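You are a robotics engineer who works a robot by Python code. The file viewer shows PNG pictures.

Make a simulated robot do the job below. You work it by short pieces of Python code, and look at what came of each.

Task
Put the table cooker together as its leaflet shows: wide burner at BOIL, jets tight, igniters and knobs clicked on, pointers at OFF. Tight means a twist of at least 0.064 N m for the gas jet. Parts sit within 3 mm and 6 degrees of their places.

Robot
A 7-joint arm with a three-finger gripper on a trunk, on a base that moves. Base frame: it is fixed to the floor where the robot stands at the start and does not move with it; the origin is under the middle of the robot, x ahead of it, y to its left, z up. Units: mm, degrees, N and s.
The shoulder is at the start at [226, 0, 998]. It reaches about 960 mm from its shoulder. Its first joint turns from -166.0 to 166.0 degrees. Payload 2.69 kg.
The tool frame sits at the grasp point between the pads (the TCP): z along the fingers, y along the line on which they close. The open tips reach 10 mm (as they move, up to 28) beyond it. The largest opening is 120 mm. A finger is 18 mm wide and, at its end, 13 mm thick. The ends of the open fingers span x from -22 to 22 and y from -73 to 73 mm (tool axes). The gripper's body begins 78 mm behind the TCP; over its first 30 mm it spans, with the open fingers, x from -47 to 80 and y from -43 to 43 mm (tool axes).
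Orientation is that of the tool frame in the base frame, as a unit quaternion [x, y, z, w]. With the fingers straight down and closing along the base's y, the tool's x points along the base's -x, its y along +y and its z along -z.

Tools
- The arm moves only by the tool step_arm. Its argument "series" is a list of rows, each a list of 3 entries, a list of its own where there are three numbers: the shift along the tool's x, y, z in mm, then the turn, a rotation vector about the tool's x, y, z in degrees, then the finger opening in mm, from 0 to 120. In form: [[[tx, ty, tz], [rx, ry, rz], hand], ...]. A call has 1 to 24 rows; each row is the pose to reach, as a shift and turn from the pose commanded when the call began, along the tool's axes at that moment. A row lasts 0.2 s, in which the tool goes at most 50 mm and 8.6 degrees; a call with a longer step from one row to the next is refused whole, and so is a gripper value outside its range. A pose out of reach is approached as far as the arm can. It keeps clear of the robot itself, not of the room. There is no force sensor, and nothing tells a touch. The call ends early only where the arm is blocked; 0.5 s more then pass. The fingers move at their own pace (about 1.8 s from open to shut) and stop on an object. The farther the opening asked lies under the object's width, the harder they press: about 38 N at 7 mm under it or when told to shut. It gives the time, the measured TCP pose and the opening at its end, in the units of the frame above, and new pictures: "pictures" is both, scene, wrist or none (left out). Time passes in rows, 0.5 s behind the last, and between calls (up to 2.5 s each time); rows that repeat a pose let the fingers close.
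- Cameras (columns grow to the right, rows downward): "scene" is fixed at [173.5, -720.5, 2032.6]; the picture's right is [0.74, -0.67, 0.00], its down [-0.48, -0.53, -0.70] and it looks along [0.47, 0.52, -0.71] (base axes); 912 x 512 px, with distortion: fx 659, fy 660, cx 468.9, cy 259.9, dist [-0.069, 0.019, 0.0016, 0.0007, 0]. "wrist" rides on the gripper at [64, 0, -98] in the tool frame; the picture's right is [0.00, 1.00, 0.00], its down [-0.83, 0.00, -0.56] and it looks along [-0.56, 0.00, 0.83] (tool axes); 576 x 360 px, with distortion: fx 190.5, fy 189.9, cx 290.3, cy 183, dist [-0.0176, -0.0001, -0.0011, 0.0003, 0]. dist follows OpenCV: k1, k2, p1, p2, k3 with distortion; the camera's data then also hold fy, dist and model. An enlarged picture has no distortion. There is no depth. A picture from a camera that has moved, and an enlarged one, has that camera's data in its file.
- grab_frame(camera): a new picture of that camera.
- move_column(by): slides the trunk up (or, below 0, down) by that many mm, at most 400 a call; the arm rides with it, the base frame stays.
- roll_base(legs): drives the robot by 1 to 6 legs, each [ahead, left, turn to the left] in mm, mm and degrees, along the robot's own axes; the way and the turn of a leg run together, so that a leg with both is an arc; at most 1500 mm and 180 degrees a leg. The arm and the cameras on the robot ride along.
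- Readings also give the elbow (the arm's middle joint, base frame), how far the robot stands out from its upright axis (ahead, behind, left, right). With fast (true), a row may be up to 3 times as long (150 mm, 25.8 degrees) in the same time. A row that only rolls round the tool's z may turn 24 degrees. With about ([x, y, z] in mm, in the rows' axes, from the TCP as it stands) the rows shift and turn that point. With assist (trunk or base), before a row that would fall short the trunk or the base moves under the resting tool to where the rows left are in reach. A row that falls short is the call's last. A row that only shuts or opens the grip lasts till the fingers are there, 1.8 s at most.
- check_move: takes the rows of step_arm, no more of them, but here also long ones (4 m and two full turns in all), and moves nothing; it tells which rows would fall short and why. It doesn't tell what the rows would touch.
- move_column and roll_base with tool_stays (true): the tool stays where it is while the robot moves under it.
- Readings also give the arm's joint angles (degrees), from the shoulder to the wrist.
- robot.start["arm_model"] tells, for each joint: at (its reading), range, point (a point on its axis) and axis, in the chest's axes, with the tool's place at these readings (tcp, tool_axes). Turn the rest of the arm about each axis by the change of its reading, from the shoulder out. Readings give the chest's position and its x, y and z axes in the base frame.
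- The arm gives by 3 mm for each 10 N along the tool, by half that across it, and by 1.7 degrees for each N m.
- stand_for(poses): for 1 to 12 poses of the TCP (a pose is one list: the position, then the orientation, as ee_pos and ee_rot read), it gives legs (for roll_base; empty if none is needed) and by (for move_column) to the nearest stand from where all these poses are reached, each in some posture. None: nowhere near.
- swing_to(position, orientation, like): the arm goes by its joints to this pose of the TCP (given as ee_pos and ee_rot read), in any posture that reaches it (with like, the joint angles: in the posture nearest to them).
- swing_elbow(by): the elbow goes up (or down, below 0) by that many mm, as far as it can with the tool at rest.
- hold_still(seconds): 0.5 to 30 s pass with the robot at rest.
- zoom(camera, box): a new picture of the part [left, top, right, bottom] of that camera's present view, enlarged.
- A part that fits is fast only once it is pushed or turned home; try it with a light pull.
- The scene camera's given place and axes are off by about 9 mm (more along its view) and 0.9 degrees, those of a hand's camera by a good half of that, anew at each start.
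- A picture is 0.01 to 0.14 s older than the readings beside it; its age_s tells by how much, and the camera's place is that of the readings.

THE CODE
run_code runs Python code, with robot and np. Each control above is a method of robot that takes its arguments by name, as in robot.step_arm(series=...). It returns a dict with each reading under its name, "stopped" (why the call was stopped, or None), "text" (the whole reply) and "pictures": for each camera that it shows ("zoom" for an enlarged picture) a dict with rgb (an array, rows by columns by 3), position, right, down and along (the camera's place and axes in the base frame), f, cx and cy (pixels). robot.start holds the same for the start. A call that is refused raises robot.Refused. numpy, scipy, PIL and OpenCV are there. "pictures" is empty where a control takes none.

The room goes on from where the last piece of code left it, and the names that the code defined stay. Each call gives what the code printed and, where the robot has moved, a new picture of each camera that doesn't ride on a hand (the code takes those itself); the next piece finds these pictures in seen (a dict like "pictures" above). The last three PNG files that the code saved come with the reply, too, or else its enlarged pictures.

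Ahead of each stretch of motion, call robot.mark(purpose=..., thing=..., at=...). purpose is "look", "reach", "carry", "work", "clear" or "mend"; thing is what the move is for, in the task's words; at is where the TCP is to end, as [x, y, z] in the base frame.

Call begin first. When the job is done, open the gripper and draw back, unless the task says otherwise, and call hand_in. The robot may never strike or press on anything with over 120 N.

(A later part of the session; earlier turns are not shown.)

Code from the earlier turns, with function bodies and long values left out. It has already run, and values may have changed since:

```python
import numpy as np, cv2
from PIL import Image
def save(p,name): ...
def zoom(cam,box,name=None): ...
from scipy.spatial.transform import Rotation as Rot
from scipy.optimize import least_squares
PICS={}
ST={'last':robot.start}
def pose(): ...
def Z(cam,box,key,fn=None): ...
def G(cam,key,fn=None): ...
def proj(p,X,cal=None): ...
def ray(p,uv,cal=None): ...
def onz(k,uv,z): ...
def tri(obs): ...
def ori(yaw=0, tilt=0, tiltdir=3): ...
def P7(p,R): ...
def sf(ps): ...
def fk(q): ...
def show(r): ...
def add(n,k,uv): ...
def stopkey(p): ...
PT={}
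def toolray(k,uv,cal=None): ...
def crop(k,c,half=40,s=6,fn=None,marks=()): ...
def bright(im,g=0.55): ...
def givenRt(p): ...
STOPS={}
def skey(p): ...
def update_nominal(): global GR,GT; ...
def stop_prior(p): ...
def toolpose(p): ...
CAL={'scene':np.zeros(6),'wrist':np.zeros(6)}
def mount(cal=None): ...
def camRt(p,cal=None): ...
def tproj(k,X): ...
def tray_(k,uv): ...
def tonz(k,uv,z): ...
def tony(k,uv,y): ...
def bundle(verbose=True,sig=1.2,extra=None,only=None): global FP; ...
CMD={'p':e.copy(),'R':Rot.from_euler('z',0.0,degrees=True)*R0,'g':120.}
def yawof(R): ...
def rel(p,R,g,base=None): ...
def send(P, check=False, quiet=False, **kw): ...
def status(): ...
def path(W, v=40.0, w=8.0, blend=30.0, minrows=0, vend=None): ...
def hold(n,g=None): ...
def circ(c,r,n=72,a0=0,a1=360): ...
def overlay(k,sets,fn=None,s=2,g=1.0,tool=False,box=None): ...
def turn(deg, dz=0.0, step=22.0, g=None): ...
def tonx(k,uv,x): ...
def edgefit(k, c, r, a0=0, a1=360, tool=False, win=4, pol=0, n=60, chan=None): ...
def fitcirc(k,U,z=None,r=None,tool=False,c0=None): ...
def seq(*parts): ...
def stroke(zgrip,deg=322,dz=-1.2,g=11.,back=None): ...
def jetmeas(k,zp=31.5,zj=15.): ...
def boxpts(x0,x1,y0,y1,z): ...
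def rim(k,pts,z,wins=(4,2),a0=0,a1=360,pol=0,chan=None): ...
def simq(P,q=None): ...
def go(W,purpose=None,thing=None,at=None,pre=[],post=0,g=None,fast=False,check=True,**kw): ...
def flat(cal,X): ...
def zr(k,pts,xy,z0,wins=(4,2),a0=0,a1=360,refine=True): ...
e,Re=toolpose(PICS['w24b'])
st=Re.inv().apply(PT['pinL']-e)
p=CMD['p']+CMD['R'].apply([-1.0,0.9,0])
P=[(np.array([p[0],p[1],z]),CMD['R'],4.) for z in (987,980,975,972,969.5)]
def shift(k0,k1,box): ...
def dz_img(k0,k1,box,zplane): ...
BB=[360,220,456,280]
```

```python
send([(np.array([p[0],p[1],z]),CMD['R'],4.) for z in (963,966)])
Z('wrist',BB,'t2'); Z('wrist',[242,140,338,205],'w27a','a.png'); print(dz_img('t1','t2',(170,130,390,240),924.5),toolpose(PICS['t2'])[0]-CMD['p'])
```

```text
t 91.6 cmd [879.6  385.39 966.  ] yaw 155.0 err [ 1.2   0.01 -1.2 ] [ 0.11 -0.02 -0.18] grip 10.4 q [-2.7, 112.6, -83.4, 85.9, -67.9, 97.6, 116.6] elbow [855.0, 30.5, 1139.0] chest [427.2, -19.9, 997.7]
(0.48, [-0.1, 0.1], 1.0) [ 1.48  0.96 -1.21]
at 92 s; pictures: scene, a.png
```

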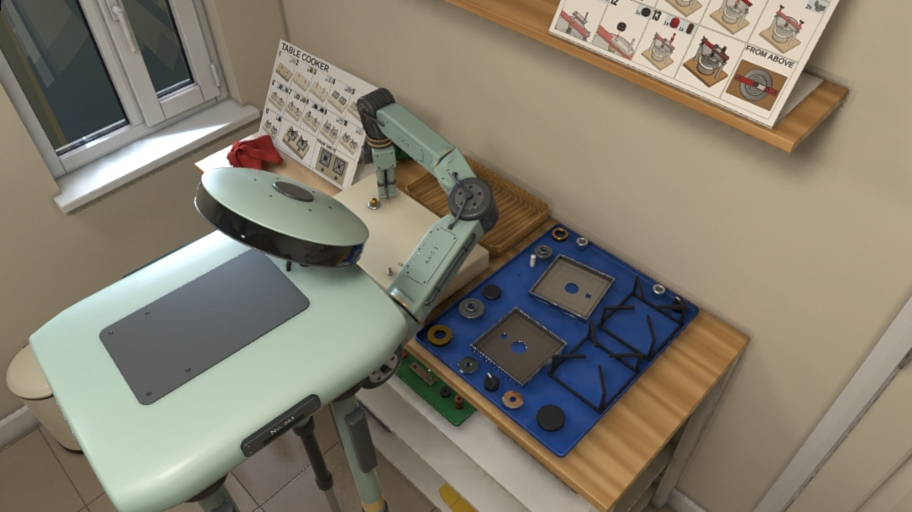

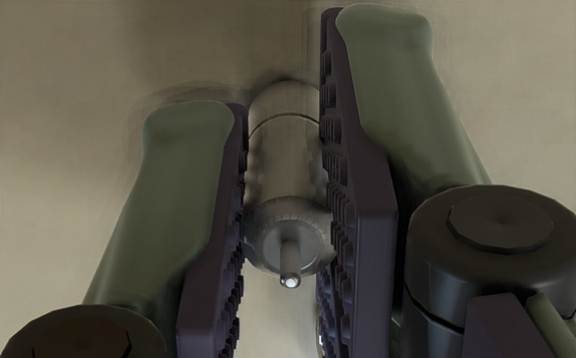

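```python
p0=CMD['p'].copy(); A=np.array([1028.6,6.4])
pre=[(np.array([p0[0],p0[1],964.3]),CMD['R'],4.),(np.array([p0[0],p0[1],964.3]),CMD['R'],24.)]
keep=dict(CMD); CMD.update(p=pre[-1][0],g=24.)
P=pre+path([((p0[0],p0[1],1025),None,24),((A[0]-20,A[1]+70,1015),None,None),((A[0],A[1],985),None,None),((A[0],A[1],940),None,None)],v=46,blend=18); CMD.update(keep)
robot.mark(purpose='reach',thing='igniter',at=[A[0],A[1],903.5]); send(P)
Z('wrist',[242,125,338,185],'w28a','a.png'); Z('scene',[360,175,420,225],'s15','b.png')
```

```text
t 95.5 cmd [1028.6    6.4  940. ] yaw 155.0 err [-1.7 -0.9 -0.2] [-0.02 -0.11 -0.18] grip 24.0 q [47.4, 104.7, -76.9, 96.6, -73.7, 100.8, 77.6] elbow [789.7, -253.2, 1097.0] chest [426.5, -19.8, 998.3]
at 95 s; pictures: scene, a.png, b.png
```

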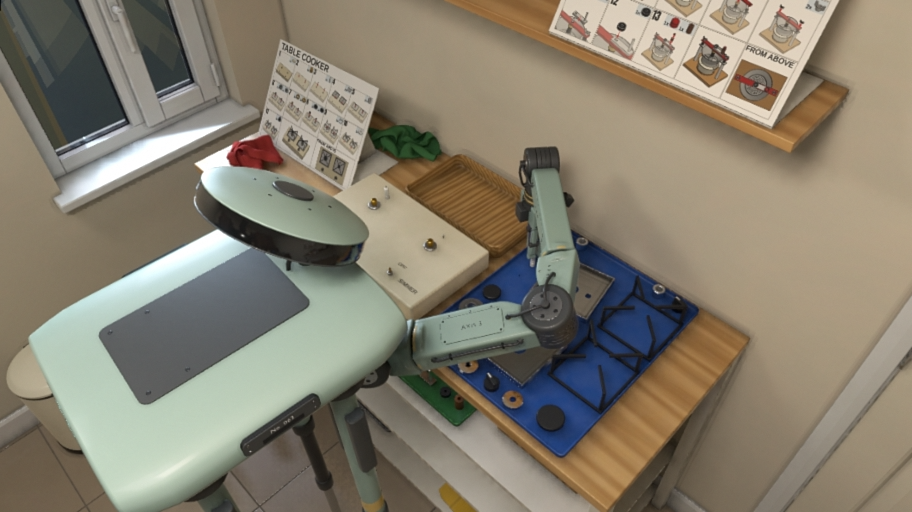

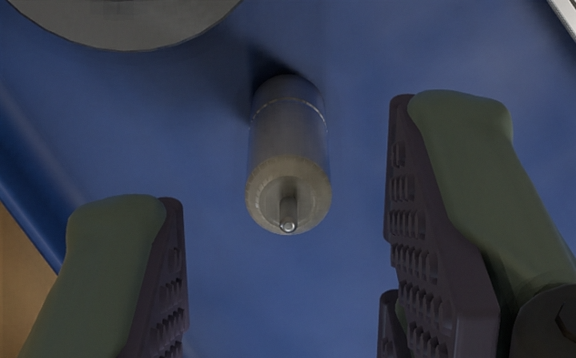

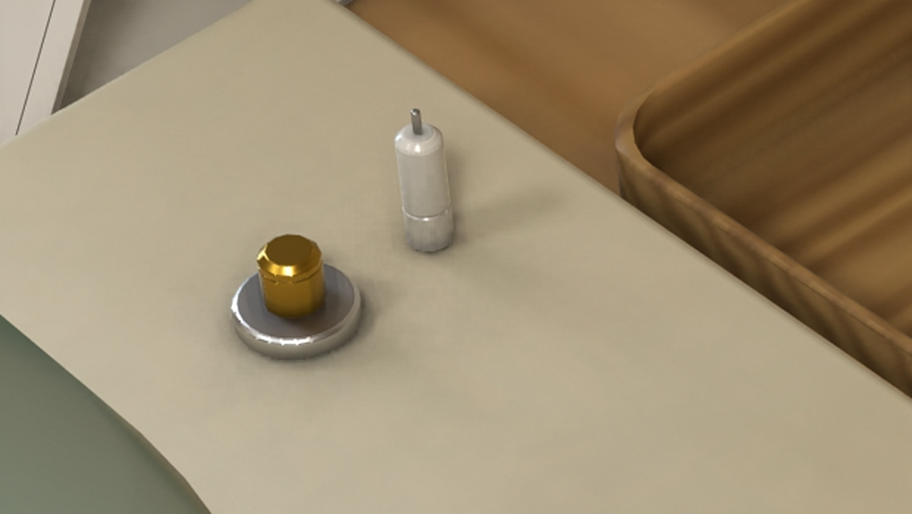

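```python
st=tonz('w28a',(288.5,227),35.8); print(st)
p=CMD['p']+CMD['R'].apply([st[0]-0.1,st[1]-0.7,0])
go([((p[0],p[1],928),None,None),((p[0],p[1],903.5),None,19)],v=14,blend=4,post=3,g=4,check=False)
Z('wrist',[242,140,338,205],'w29a'); print(tonz('w29a',(289.5,283),-0.9))
S=PT['pinR']+[-0.5,-0.3,0]; p0=CMD['p'].copy()
if 9<ST['last']['grip_width']<12:
    go([((p0[0],p0[1],990),None,None),((p0[0]-20,p0[1]+40,1012),None,None),((S[0]+12,S[1]-20,1012),None,None),((S[0],S[1],992),None,None)],'carry','igniter',[S[0],S[1],964],v=46,blend=18)
    Z('wrist',[242,140,338,205],'w30a','b.png'); Z('wrist',[242,115,338,175],'w30b'); print(proj(PICS['w30b'],PT['pinR']))
    Image.fromarray(crop(bright(PICS['w30b']['rgb'],.8),(290,245),60,6)).save('a.png')
```

```text
[ 0.83  0.56 35.8 ]
t 97.7 cmd [1029.32    6.21  903.5 ] yaw 155.0 err [-0.32  0.89  0.6 ] [ 0.11 -0.02 -0.18] grip 10.2 q [47.9, 102.2, -79.8, 98.9, -76.4, 97.9, 78.2] elbow [786.8, -258.0, 1079.5] chest [426.6, -19.8, 998.3]
[ 0.32  0.56 -0.9 ]
t 100.0 cmd [890.16 174.68 992.  ] yaw 155.0 err [ 0.14  0.32 -0.1 ] [-0.02 -0.11 -0.18] grip 10.2 q [34.2, 115.8, -71.1, 109.9, -59.3, 97.4, 107.2] elbow [809.5, -172.7, 1162.4] chest [426.4, -19.9, 998.3]
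[281.08 218.35]
at 100 s; pictures: scene, b.png, a.png
```

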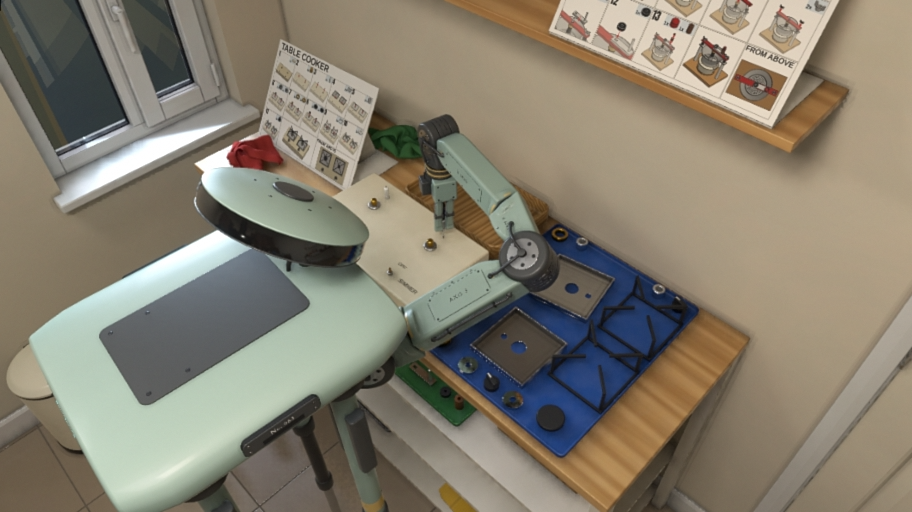

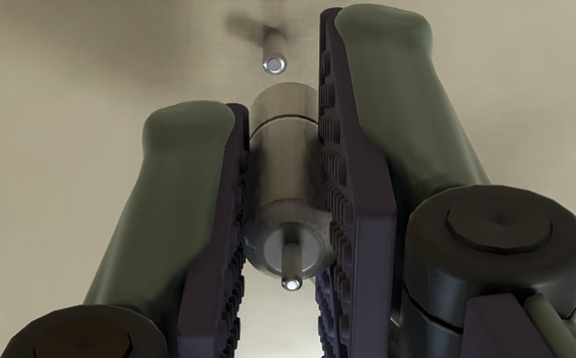

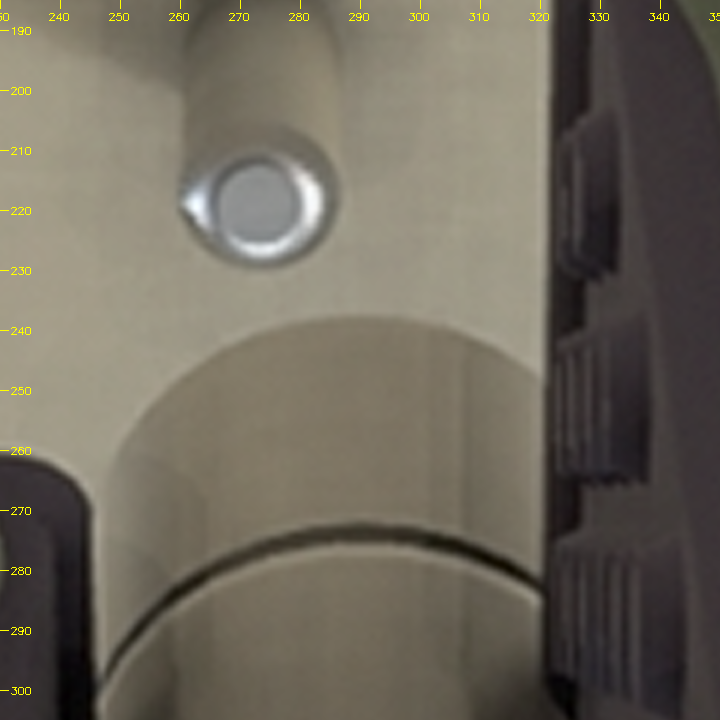

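```python
add('pinR','w30b',(273.2,219)); st=tonz('w30b',(273.2,219),57.6); ft=tonz('w30b',(290,237.5),40)-[6,0,0]; print(st,ft)
p=CMD['p']+CMD['R'].apply([st[0]-ft[0],st[1]-ft[1],0])
send([(np.array([p[0],p[1],z]),CMD['R'],4.) for z in (987,980,975,972,969.5)])
Z('wrist',[242,140,338,205],'w31a','a.png'); G('wrist','w31','b.png'); print(toolpose(PICS['w31a'])[0]-CMD['p'])
```

```text
[ 0.64 -1.55 57.6 ] [-0.1   0.82 40.  ]
t 101.4 cmd [891.83 176.51 969.5 ] yaw 155.0 err [-0.43 -0.51  0.4 ] [ 0.02  0.11 -0.18] grip 10.2 q [33.9, 114.5, -73.5, 111.4, -61.1, 95.3, 107.5] elbow [814.3, -171.8, 1154.4] chest [426.2, -19.9, 998.4]
[-0.36 -0.39  0.69]
at 101 s; pictures: scene, a.png, b.png
```

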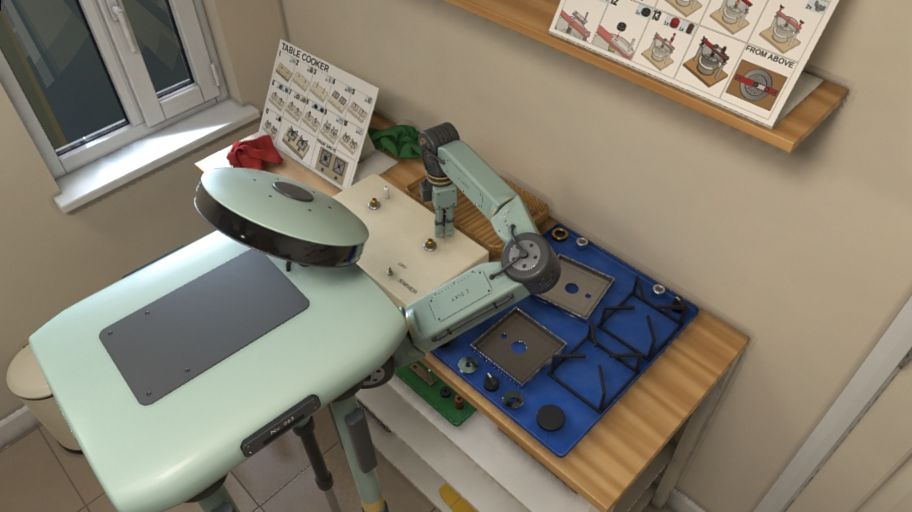

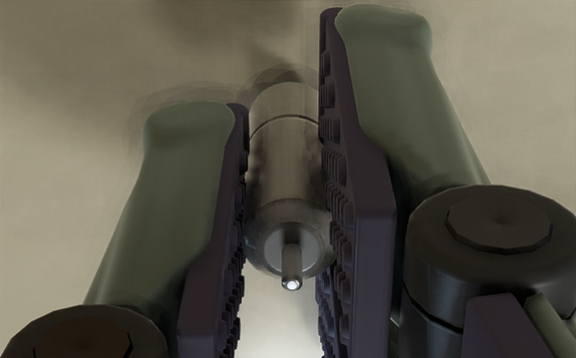

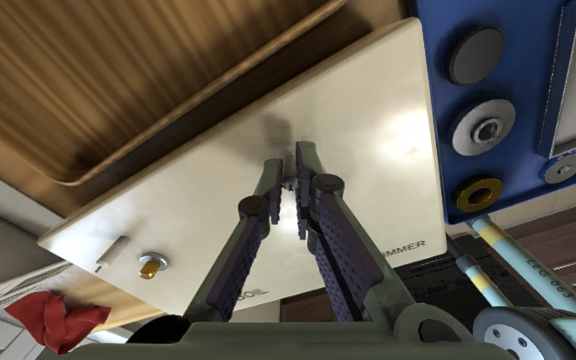

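```python
Z('wrist',BB,'t0','b.png')
robot.mark(purpose='work',thing='igniter',at=[float(p[0]),float(p[1]),964.])
send([(np.array([p[0],p[1],z]),CMD['R'],4.) for z in (966.5,964,961.5,959.2)])
Z('wrist',BB,'t1'); print(dz_img('t0','t1',(190,110,400,220),924.5),toolpose(PICS['t1'])[0]-CMD['p'])
send([(np.array([p[0],p[1],z]),CMD['R'],4.) for z in (963,966)])
Z('wrist',BB,'t2'); Z('wrist',[242,140,338,205],'w32a','a.png'); print(dz_img('t1','t2',(190,120,400,230),924.5),toolpose(PICS['t2'])[0]-CMD['p'])
```

```text
t 102.3 cmd [891.83 176.51 959.2 ] yaw 155.0 err [-0.93 -1.61  5.6 ] [ 0.    0.   -0.29] grip 10.2 q [33.7, 113.4, -73.6, 112.1, -62.2, 95.3, 108.2] elbow [815.5, -172.7, 1147.5] chest [426.5, -19.8, 997.9]
(-5.43, [-0.3, 0.2], 0.95) [-0.63 -0.48  5.98]
t 102.9 cmd [891.83 176.51 966.  ] yaw 155.0 err [-0.83 -1.61 -1.2 ] [-0.11  0.02 -0.41] grip 10.2 q [33.8, 113.5, -73.5, 111.9, -62.0, 95.5, 108.1] elbow [815.5, -172.7, 1147.5] chest [427.6, -20.8, 998.9]
(0.62, [-0.5, 0.3], 0.99) [-0.51 -0.42 -1.39]
at 103 s; pictures: scene, b.png, a.png
```

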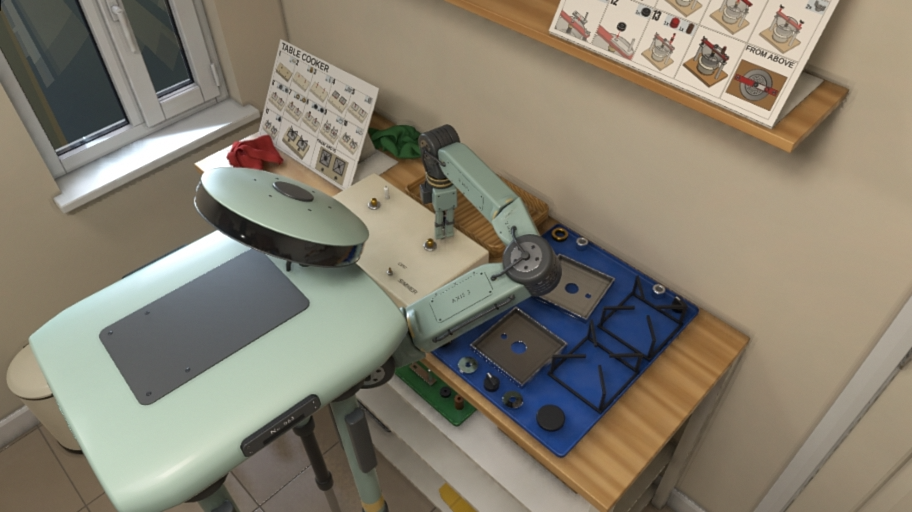

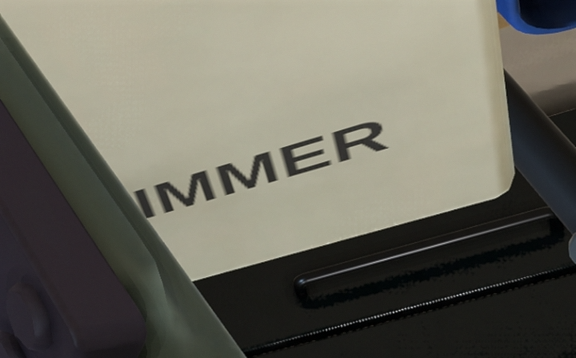

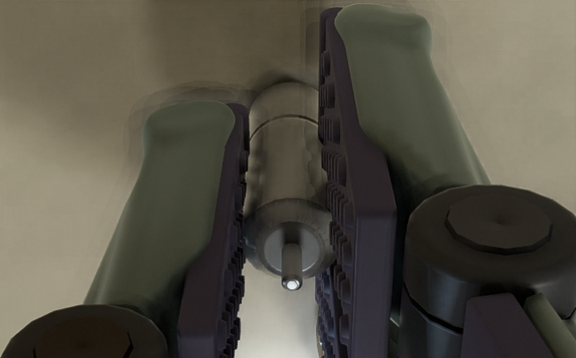

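```python
def release(z,g):
    return [(np.array([CMD['p'][0],CMD['p'][1],z]),CMD['R'],CMD['g']),(np.array([CMD['p'][0],CMD['p'][1],z]),CMD['R'],float(g))]
def after(pre,W,**kw):
    keep=dict(CMD); CMD.update(p=pre[-1][0],R=pre[-1][1],g=pre[-1][2]); P=pre+path(W,**kw); CMD.update(keep); return P
def run(P,purpose,thing,at=None,check=True,fast=False):
    if check:
        idx=np.unique(np.linspace(0,len(P)-1,min(24,len(P))).round().astype(int))
        t=robot.check_move(series=[rel(*P[i]) for i in idx])['text']
        if 'every row' not in t: print('NOT SENT:',t); return None
    if purpose: robot.mark(purpose=purpose,thing=thing,at=[float(v) for v in (P[-1][0] if at is None else at)])
    return send(P,fast=True) if fast else send(P)
zt=PT['t1c2'][2]; A=onz('w2b',(374,138),zt);B=onz('w2d',(144,275),zt); M=(A+B)/2; u=(A-B)/np.linalg.norm(A-B); print(A,B,M,np.degrees(np.arctan2(u[1],u[0])))
M=M-1.2*np.array([u[1],-u[0],0]); p0=CMD['p'].copy()
P=after(release(964.8,22),[((p0[0],p0[1],1025),None,22),((M[0],M[1]+70,1000),ori(-105),16),((M[0],M[1],965),ori(-86.5),None),((M[0],M[1],925),None,None)],v=44,w=8.3,blend=18)
print(len(P),simq(P)[-1]); run(P,'reach','drip tray',[M[0],M[1],895])
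G('wrist','w33','a.png'); Z('scene',[405,205,475,265],'s16','b.png')
```

```text
[895.42 -69.91 879.12] [ 904.66 -218.57  879.12] [ 900.04 -144.24  879.12] 93.55865901487137
20 [  76.52   92.48  -65.37  119.6   -75.02  109.93  -47.3   642.08 -362.76 1029.11]
t 107.7 cmd [ 898.84 -144.31  925.  ] yaw -86.5 err [-0.54  0.11  0.4 ] [-0.01  0.49 -0.1 ] grip 16.2 q [81.2, 105.2, -72.6, 119.2, -67.9, 97.4, -51.7] elbow [612.7, -358.4, 1101.5] chest [426.4, -20.3, 997.7]
at 108 s; pictures: scene, a.png, b.png
```

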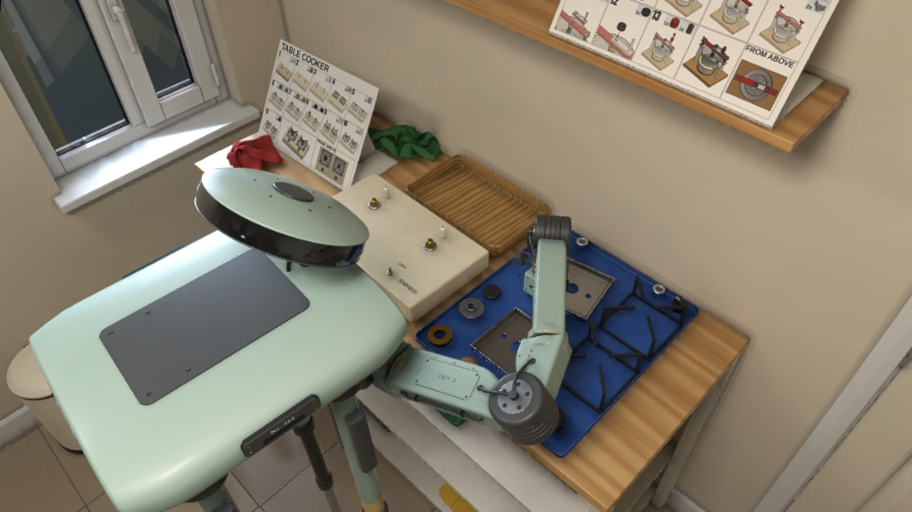

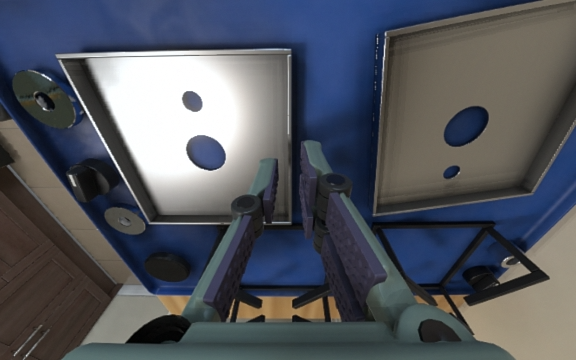

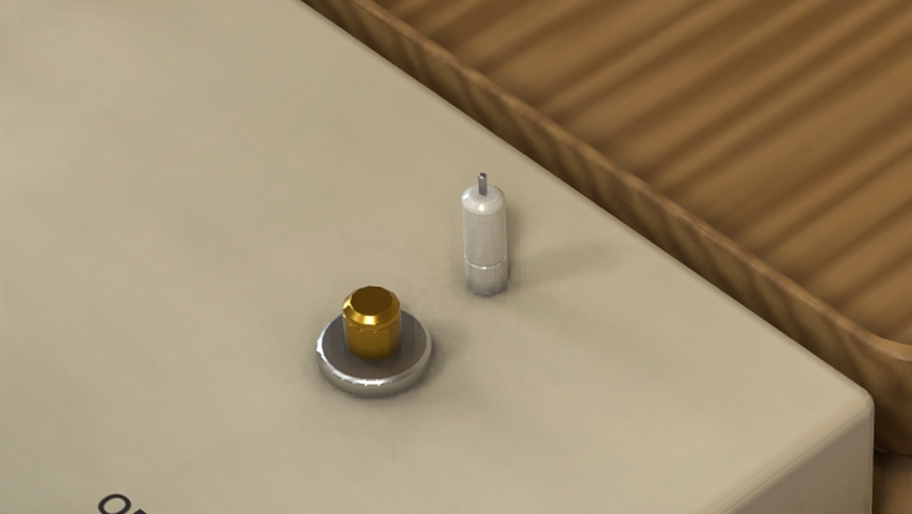

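```python
Z('wrist',[135,85,279,175],'w33a','a.png'); Z('wrist',[242,35,338,95],'w33b'); Z('wrist',[242,130,338,190],'w33c'); Z('wrist',[30,30,126,90],'w33d'); Z('wrist',[120,190,216,250],'w33e');Z('wrist',[242,195,338,255],'w33i')
Z('wrist',[40,150,136,210],'w33f','c.png'); Z('wrist',[0,60,110,135],'w33g'); Z('wrist',[90,195,210,290],'w33h'); Z('wrist',[400,95,544,185],'w33j')
Image.fromarray(np.vstack([np.hstack([PICS[k]['rgb'] for k in ks]) for ks in (('w33b','w33c'),('w33d','w33e'))])).save('b.png')
print(onz('s16',(482,175),966.),onz('s15',(415,110),966.))
```

```text
[890.31 174.92 966.  ] [880.01 385.35 966.  ]
at 108 s; pictures: a.png, c.png, b.png
```

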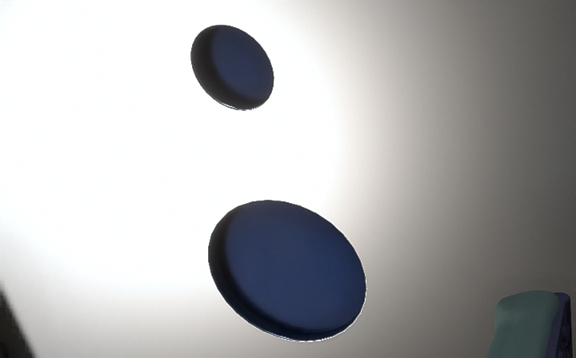

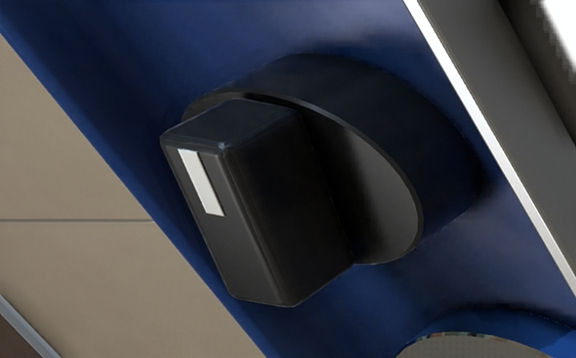

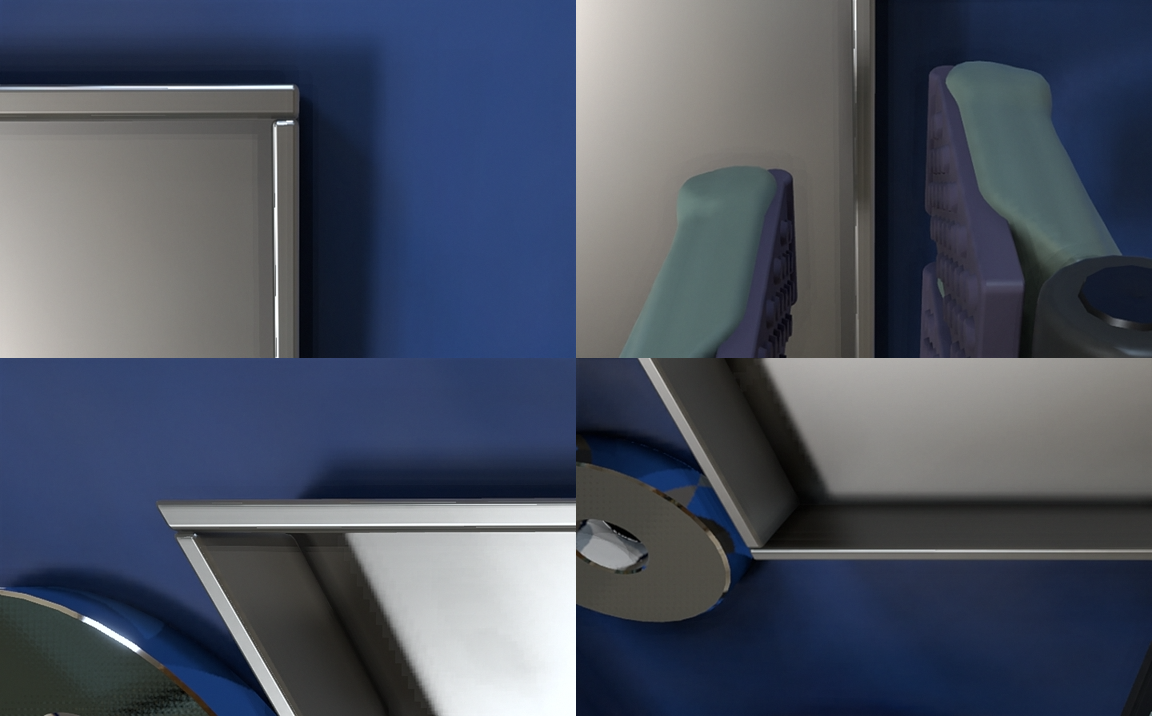

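```python
add('t1c2','w33b',(299,85)); add('t1c1','w33d',(157,142)); add('t1c3','w33e',(177,201)); add('t1c3','s3',(494,212))
c,r,uv=rim('w33a',[(191,52),(220,25),(274,82),(245,110)],866.8); add('t1small','w33a',tuple(uv))
c,r,uv=rim('w33a',[(208,252),(265,200),(366,288),(310,342)],866.8); add('t1big','w33a',tuple(uv))
c,r,uv=rim('w0a',[(155,250),(182,229),(213,252),(187,273)],866.8); add('t1big','w0a',tuple(uv))
bundle(only=['t1c1','t1c2','t1c3','t1small','t1big','studR','studL','pinR','pinL'],extra=flat)
e,Re=toolpose(PICS['w33a']); print('tool-cmd',e-CMD['p'],np.degrees((Re*CMD['R'].inv()).as_rotvec()))
for n in ['t1c1','t1c2','t1c3','t1small','t1big']: print(n,Re.inv().apply(PT[n]-e))
zw=Re.inv().apply(PT['t1c2']-e)[2]
print('wall',tonz('w33b',(274,200),zw),tonz('w33b',(299,200),zw),tonz('w33c',(277,150),zw),tonz('w33c',(299,150),zw))
print('tips',tonx('w33c',(216,172),9),tonx('w33c',(354,68),22),tonx('w32a',(246,105),9),tonx('w32a',(322,9),22))
```

```text
w33a [ 820.75 -106.61  866.8 ] r 7.74 res 0.03 [232.11  68.49]
w33a [ 823.4  -149.77  866.8 ] r 17.23 res 0.06 [287.43 273.97]
w0a [ 825.89 -149.68  866.8 ] r 16.71 res 0.13 [183.68 250.66]
scene [-6.78  3.36 -0.27 -0.28 -0.12  0.09] [2.41 2.56 1.82 0.09 0.09 0.06]
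wrist [ 5.06 -0.06  2.74  0.29  0.25  0.13] [0.29 0.27 1.47 0.08 0.08 0.07] finger [ 9.17 60.28 -0.13] [1.43 0.27 0.17]
[[-0.1   0.52 -0.3   0.02 -0.    0.01]
 [ 0.62 -0.04 -0.4  -0.01 -0.03  0.01]
 [-0.31  0.37  0.07  0.   -0.02  0.04]
 [-0.2  -0.5  -0.01 -0.01  0.01 -0.  ]
 [ 0.02 -0.3  -0.04 -0.01  0.   -0.02]
 [ 0.33  0.21 -0.09  0.01 -0.01  0.  ]]
fres [[0.0, 0.4], [-0.3, -0.6], [-0.0, 0.6], [0.5, -0.7], [-0.0, 1.5], [-0.1, -0.8], [0.8, 0.6], [-0.0, -0.6], [1.8, 0.9], [-0.9, 0.2]]
t1small [ 822.45 -106.23  868.1 ] [0.35 0.32 1.57] [0.4, 0.3, 0.8, 0.4]
t1c1 [745.94 -79.03 879.36] [0.47 0.35 1.56] [1.7, 2.6, 0.2]
t1c2 [895.31 -69.84 879.37] [0.28 0.25 1.56] [1.5, 0.7, 0.6, 0.7, 0.6, 0.1]
studR [847.5  173.23 941.22] [0.3  0.4  1.63] [1.5, 0.6, 0.7, 0.6]
pinR [890.7  175.33 934.47] [0.29 0.33 1.56] [1.6, 0.3, 0.6, 0.4, 1.1, 0.4]
studL [837.28 383.44 941.28] [0.37 0.53 1.63] [0.7, 1.0, 0.3]
pinL [880.42 385.27 934.44] [0.36 0.42 1.57] [0.7, 0.3, 0.6, 0.3]
t1c3 [ 755.92 -227.24  880.95] [0.53 0.54 1.58] [0.2, 0.5]
t1big [ 824.96 -149.06  868.  ] [0.48 0.51 1.69] [0.1, 0.2]
tool-cmd [-0.63  0.48 -0.27] [ 0.01  0.41 -0.15]
t1c1 [  73.57 -147.9    46.47]
t1c2 [74.01  1.74 45.39]
t1c3 [ -74.97 -146.61   44.79]
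t1small [ 41.95 -73.03  57.17]
t1big [ -0.97 -73.03  57.25]
wall [63.8  -0.92 45.39] [63.81  1.8  45.39] [ 3.03 -0.88 45.39] [ 3.03  2.12 45.39]
tips [ 9.   -8.06 26.58] [22.    8.04 26.58] [ 9.   -4.88 26.14] [22.    4.71 26.1 ]
at 108 s; pictures: none, as the robot has not moved
```

```python
p=CMD['p']+CMD['R'].apply([-0.9,0.5,0])
go([((p[0],p[1],912),None,10),((p[0],p[1],895.2),None,10)],v=12,blend=4,post=2,g=0,check=False)
Z('wrist',[135,100,279,190],'w34a'); Z('wrist',[242,130,338,190],'w34c','c.png')
print(ST['last']['grip_width'])
go([((p[0],p[1],945),None,None)],'carry','drip tray',[841,308.5,957],v=20,check=False)
Z('wrist',[135,100,279,190],'w35a'); G('wrist','w35','b.png')
Image.fromarray(np.hstack([PICS[k]['rgb'] for k in ('w34a','w35a')])).save('a.png')
```

```text
t 109.8 cmd [ 899.4  -145.18  895.2 ] yaw -86.5 err [ 0.8  -0.82  1.3 ] [-0.32 -0.01 -0.1 ] grip 3.2 q [81.4, 103.3, -75.7, 121.3, -71.5, 95.1, -51.1] elbow [611.3, -357.8, 1088.7] chest [426.4, -20.3, 997.7]
3.2
t 111.0 cmd [ 899.4  -145.18  945.  ] yaw -86.5 err [ 0.3  -0.22  0.9 ] [ 0.09 -0.24 -0.26] grip 3.2 q [81.3, 106.4, -70.1, 117.6, -66.2, 98.8, -52.3] elbow [608.5, -352.7, 1112.8] chest [426.6, -20.3, 997.6]
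at 111 s; pictures: scene, c.png, b.png, a.png
```

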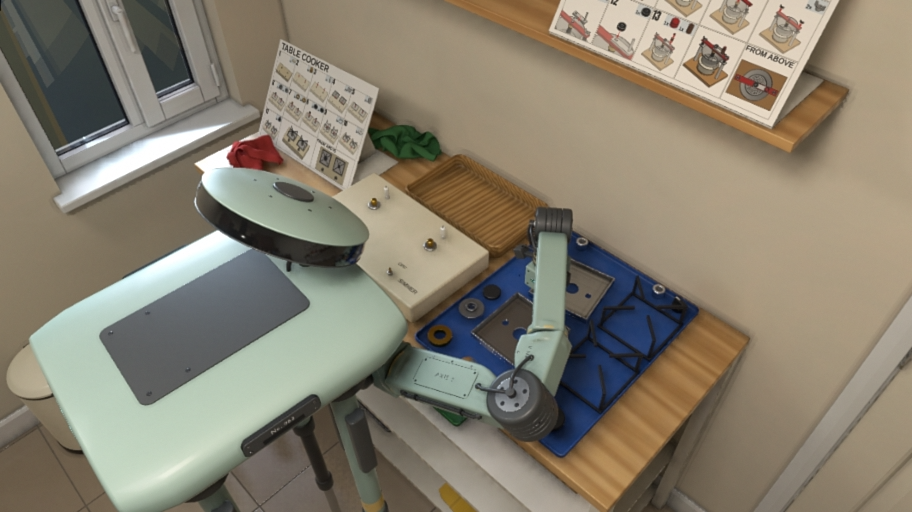

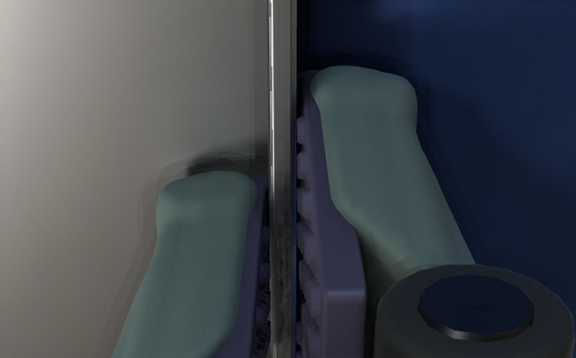

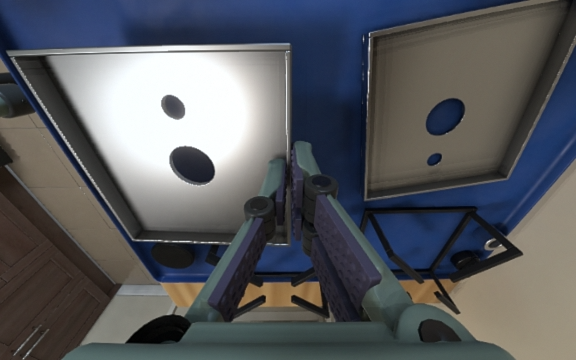

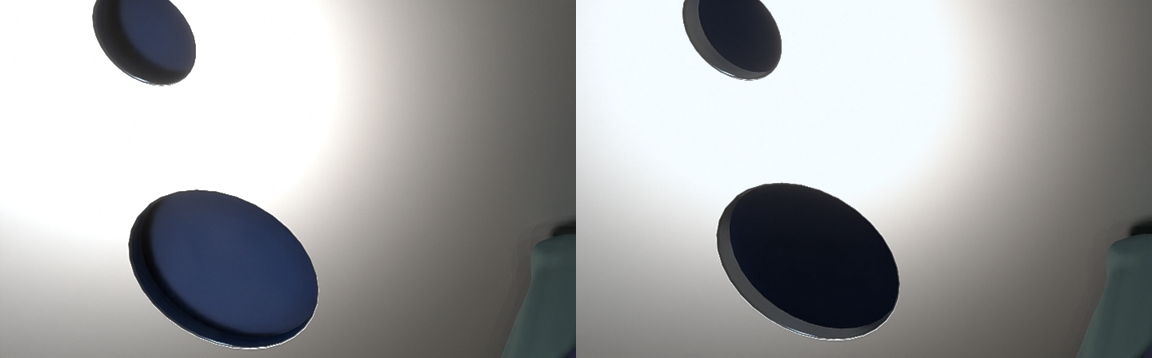

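```python
def traypics(tag,fn='a.png'):
    Z('wrist',[0,25,96,85],tag+'A'); Z('wrist',[242,20,338,80],tag+'B'); Z('wrist',[90,210,186,270],tag+'C'); Z('wrist',[120,85,280,190],tag+'H')
    Image.fromarray(np.vstack([np.hstack([PICS[tag+k]['rgb'] for k in ks]) for ks in ('AB','CH')])).save(fn)
traypics('w35')
```

```text
at 111 s; pictures: a.png
```

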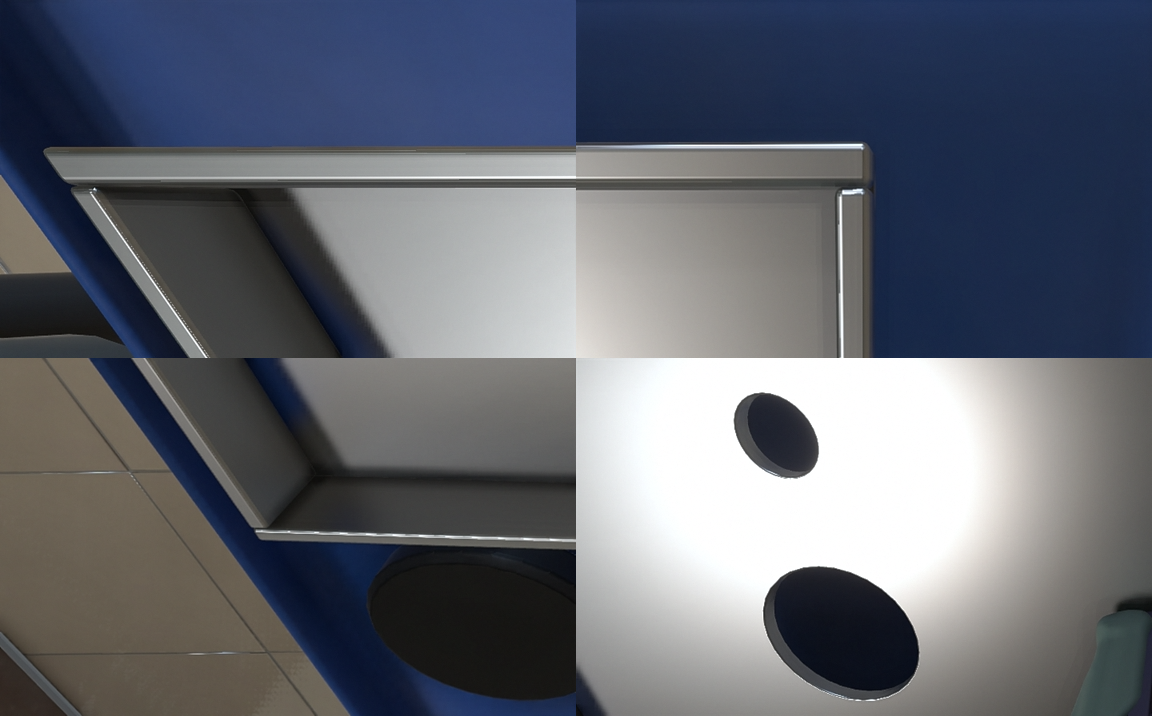

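```python
TM={'A':np.array([74.7,-74.7,-11.8]),'B':np.array([74.7,74.7,-11.8]),'C':np.array([-74.7,-74.7,-11.8])}
def trayfit(corners,kH,x0,holes=(((0,0),16.95),((43,0),7.55)),wins=(9,3),arc=(0,360)):
    x=np.array(x0,float)
    def T(x,X): return x[:3]+Rot.from_rotvec(np.radians(x[3:6])).apply(X)
    def rc(x): return np.concatenate([tproj(k,T(x,TM[n]))-uv for n,(k,uv) in corners.items()]+[(x-x0)*0.01])
    x=least_squares(rc,x).x
    im=cv2.GaussianBlur(PICS[kH]['rgb'].astype(np.float32).mean(2),(0,0),0.7)
    for w in wins:
        E=[]
        for c,r in holes:
            X=circ([*c,0],r,48,*arc); U=tproj(kH,T(x,X)); N=tproj(kH,T(x,circ([*c,0],r+.3,48,*arc)))-U; N/=np.linalg.norm(N,axis=1,keepdims=True)
            s=np.arange(-w,w+.01,.25)
            for Xi,u,n in zip(X,U,N):
                q=(u+s[:,None]*n).astype(np.float32); v=cv2.remap(im,q[:,0][None],q[:,1][None],cv2.INTER_CUBIC)[0]; g=np.abs(np.gradient(v)); i=g.argmax()
                if 0<i<len(s)-1: E.append((Xi,q[i],n))
        X=np.array([e[0] for e in E]);Q=np.array([e[1] for e in E]);N=np.array([e[2] for e in E])
        s=least_squares(lambda x:np.concatenate([rc(x),((tproj(kH,T(x,X))-Q)*N).sum(1)*.4]),x,loss='soft_l1',f_scale=.5); x=s.x
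    print('tray pose',x,'corner res',rc(x)[:-6].round(1),'edge',np.median(abs(s.fun[-len(X):]))/.4)
    return x
xa=trayfit({'A':('w33d',(157,142)),'B':('w33b',(299,85)),'C':('w33e',(177,201))},'w33a',[-1,-73,57,0,0,0])
xb=trayfit({'A':('w35A',(43,148)),'B':('w35B',(297,142)),'C':('w35C',(260,181))},'w35H',[0,-73,30,0,0,0])
```

```text
tray pose [ -0.98 -72.89  56.93  -0.72  -0.29  -0.15] corner res [-0.3 -0.1 -2.7  0.2 -0.  -0.1] edge 0.7156982499437988
tray pose [  0.45 -73.26  30.52  -2.56   0.18  -0.03] corner res [-0.2 -0.2 -5.6  0.2  0.   0. ] edge 0.5539667281204785
at 111 s; pictures: none, as the robot has not moved
```

```python
def toolfor(pw,Rw,t_rel,rv_rel):
    Rt=Rw*Rot.from_rotvec(np.radians(rv_rel)).inv(); return np.array(pw,float)-Rt.apply(t_rel),Rt
CY=2.8
S=PT['studL']; rv=[-2.3,0.2,0.0]
pt,Rt=toolfor([S[0],S[1],963.5],ori(180+CY),xb[:3],rv); print(pt,Rt.apply([0,0,1]))
p0=CMD['p'].copy()
W=[((p0[0],p0[1],1030),None,None),((890,80,1035),ori(-135),None),((pt[0],pt[1]-15,1030),Rt,None),(pt+[0,0,22],None,None),(pt,None,None)]
P=path(W,v=40,w=7,blend=12); print(len(P),simq(P)[-1])
P=path(W[:-1],v=40,w=7,blend=12); P=after(P,[W[-1]],v=9)
run(P,'carry','drip tray',[pt[0],pt[1],957])
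traypics('w36'); G('wrist','w36','b.png')
```

```text
[840.57 309.09 991.06] [-0.01  0.04 -1.  ]
18 [  13.31  119.16  -77.32  102.83  -58.59   92.21   91.23  836.81  -58.89 1179.7 ]
t 115.6 cmd [840.57 309.09 991.06] yaw -177.2 err [ 0.73 -0.79 -0.46] [-0.12  0.2  -0.27] grip 3.2 q [11.1, 112.0, -72.4, 102.7, -64.1, 98.9, 95.0] elbow [857.2, -48.4, 1143.8] chest [426.6, -20.2, 998.0]
at 116 s; pictures: scene, a.png, b.png
```

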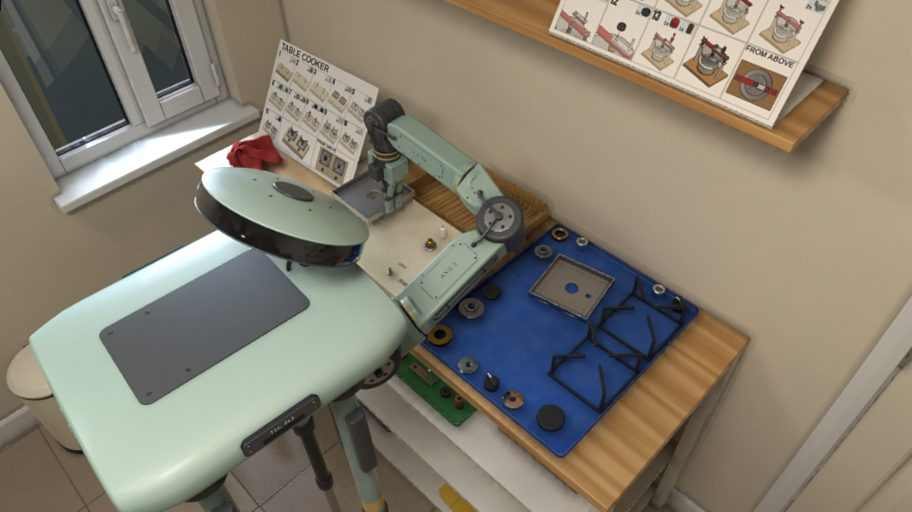

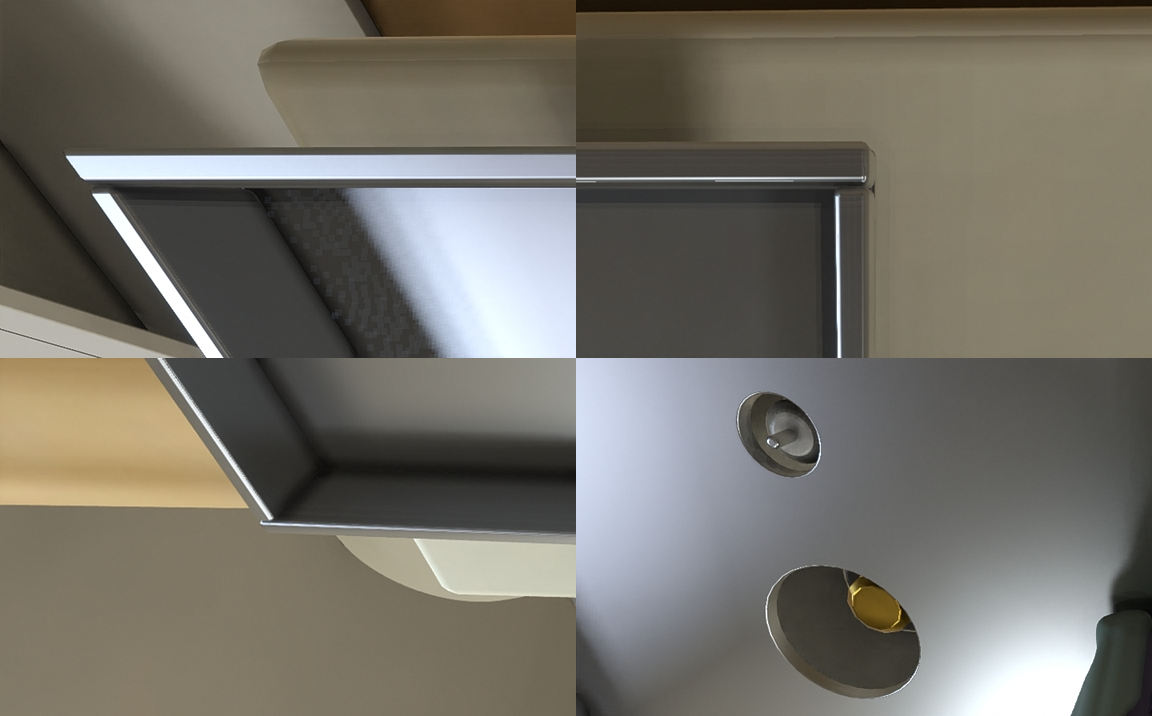

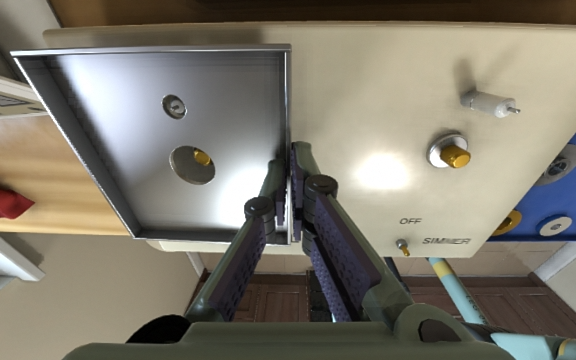

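```python
xb=trayfit({'A':('w36A',(65,150)),'B':('w36B',(296,142)),'C':('w36C',(262,175))},'w36H',xb)
Z('wrist',[140,85,236,145],'w36s'); Z('wrist',[150,135,246,195],'w36j'); Z('wrist',[430,85,540,180],'w36r')
Image.fromarray(np.hstack([PICS[k]['rgb'] for k in ('w36s','w36j','w36r')])).save('a.png')
e,Re=toolpose(PICS['w36s']); print(e-CMD['p'])
print(proj(PICS['w36s'],[*PT['pinL'][:2],966]),proj(PICS['w36j'],[*PT['studL'][:2],946.7]),proj(PICS['w36r'],[*PT['pinR'][:2],966]),proj(PICS['w36r'],[*PT['studR'][:2],946.7]))
```

```text
tray pose [  0.38 -73.22  31.33  -3.02   0.02  -0.06] corner res [-0.1 -0.3 -6.   0.4  3.4  0.3] edge 0.5840107738392474
[ 0.46  0.24 -0.96]
[186.9  147.48] [310.19 140.14] [415.77 103.36] [191.78 289.59]
at 116 s; pictures: a.png
```

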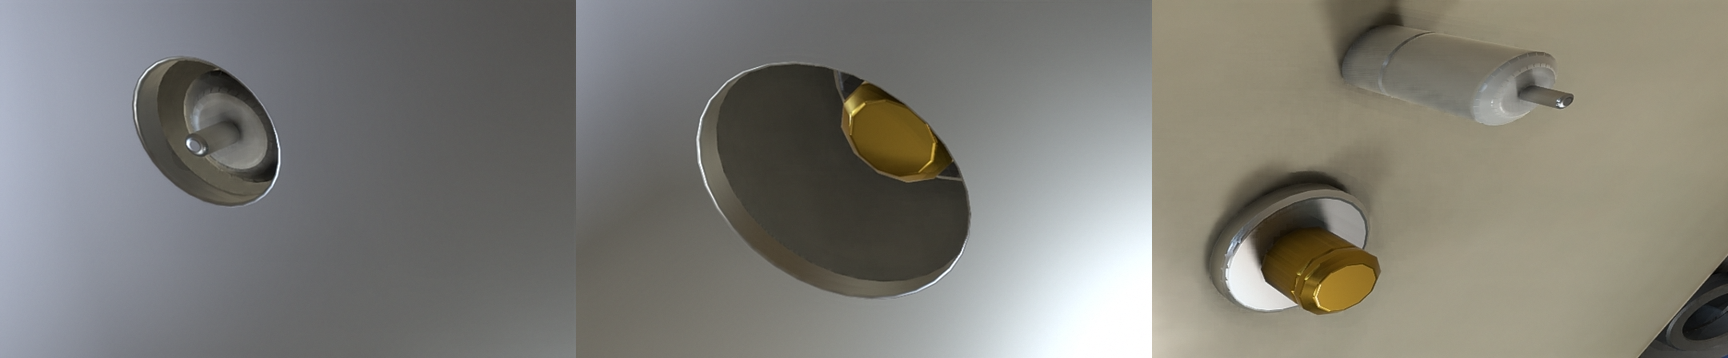

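```python
def fitstop(obs,sp=0.8,sr=0.15):
    p=PICS[obs[0][0]]; e,Re=stop_prior(p)
    def f(x):
        T=(e+x[:3],Rot.from_rotvec(np.radians(x[3:]))*Re)
        return np.concatenate([(proj(PICS[k],X,dict(CAL,tool=T))-uv)/1.2 for k,X,uv in obs]+[x/[sp,sp,sp,sr,sr,sr]])
    s=least_squares(f,np.zeros(6)); x=s.x; T=(e+x[:3],Rot.from_rotvec(np.radians(x[3:]))*Re); STOPS[skey(p)]=T
    print('stop corr',x,'res',(s.fun[:-6]*1.2).round(1),'tool-cmd',T[0]-CMD['p'],np.degrees((T[1]*CMD['R'].inv()).as_rotvec())); return T
IGL=np.array([*PT['pinL'][:2],966]);IGR=np.array([*PT['pinR'][:2],966]);JL=np.array([*PT['studL'][:2],946.7]);JR=np.array([*PT['studR'][:2],946.7])
e,Re=fitstop([('w36s',IGL,(196,145)),('w36j',JL,(315,138)),('w36r',IGR,(415,101)),('w36r',JR,(193,288))])
Rw=Re*Rot.from_rotvec(np.radians(xb[3:])); h=e+Re.apply(xb[:3]); print('big hole',h,h-JL,'small',h+Rw.apply([43,0,0])-IGL,'normal',Rw.apply([0,0,1]),yawof(Rw))
```

```text
stop corr [-0.16  0.54  0.64 -0.   -0.08 -0.02] res [-0.7  0.1  0.8 -0.2  0.4  0.4 -0.6 -0.2] tool-cmd [ 0.29  0.79 -0.32] [-0.17  0.08 -0.24]
big hole [837.77 384.14 962.16] [ 0.5   0.7  15.46] small [ 0.31  0.84 -4.04] normal [-0.   -0.02 -1.  ] -177.37425573266214
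at 116 s; pictures: none, as the robot has not moved
```

```python
def aboutpt(t_rel,drv_tool,dworld):
    # new commanded pose: point t_rel moves by dworld, tool turns by drv about its own axes
    R=CMD['R']*Rot.from_rotvec(np.radians(drv_tool)); return CMD['p']+CMD['R'].apply(t_rel)+dworld-R.apply(t_rel),R
p1,R1=aboutpt(xb[:3],[0.7,0,-0.15],np.array([-0.45,-0.75,-2]))
go([(p1,R1,None),(p1-[0,0,31.3],None,None)],v=7,blend=1,check=False)
traypics('w37'); Z('wrist',[140,85,236,145],'w37s'); Z('wrist',[140,135,236,195],'w37j'); Z('scene',[330,170,420,240],'s17','b.png')
```

```text
t 117.2 cmd [840.32 308.01 956.84] yaw -177.1 err [0.88 1.29 0.96] [ 0.1   0.08 -0.08] grip 3.2 q [12.4, 109.4, -74.6, 106.5, -66.8, 95.2, 95.5] elbow [862.4, -61.1, 1125.7] chest [426.6, -20.2, 998.0]
at 117 s; pictures: scene, a.png, b.png
```

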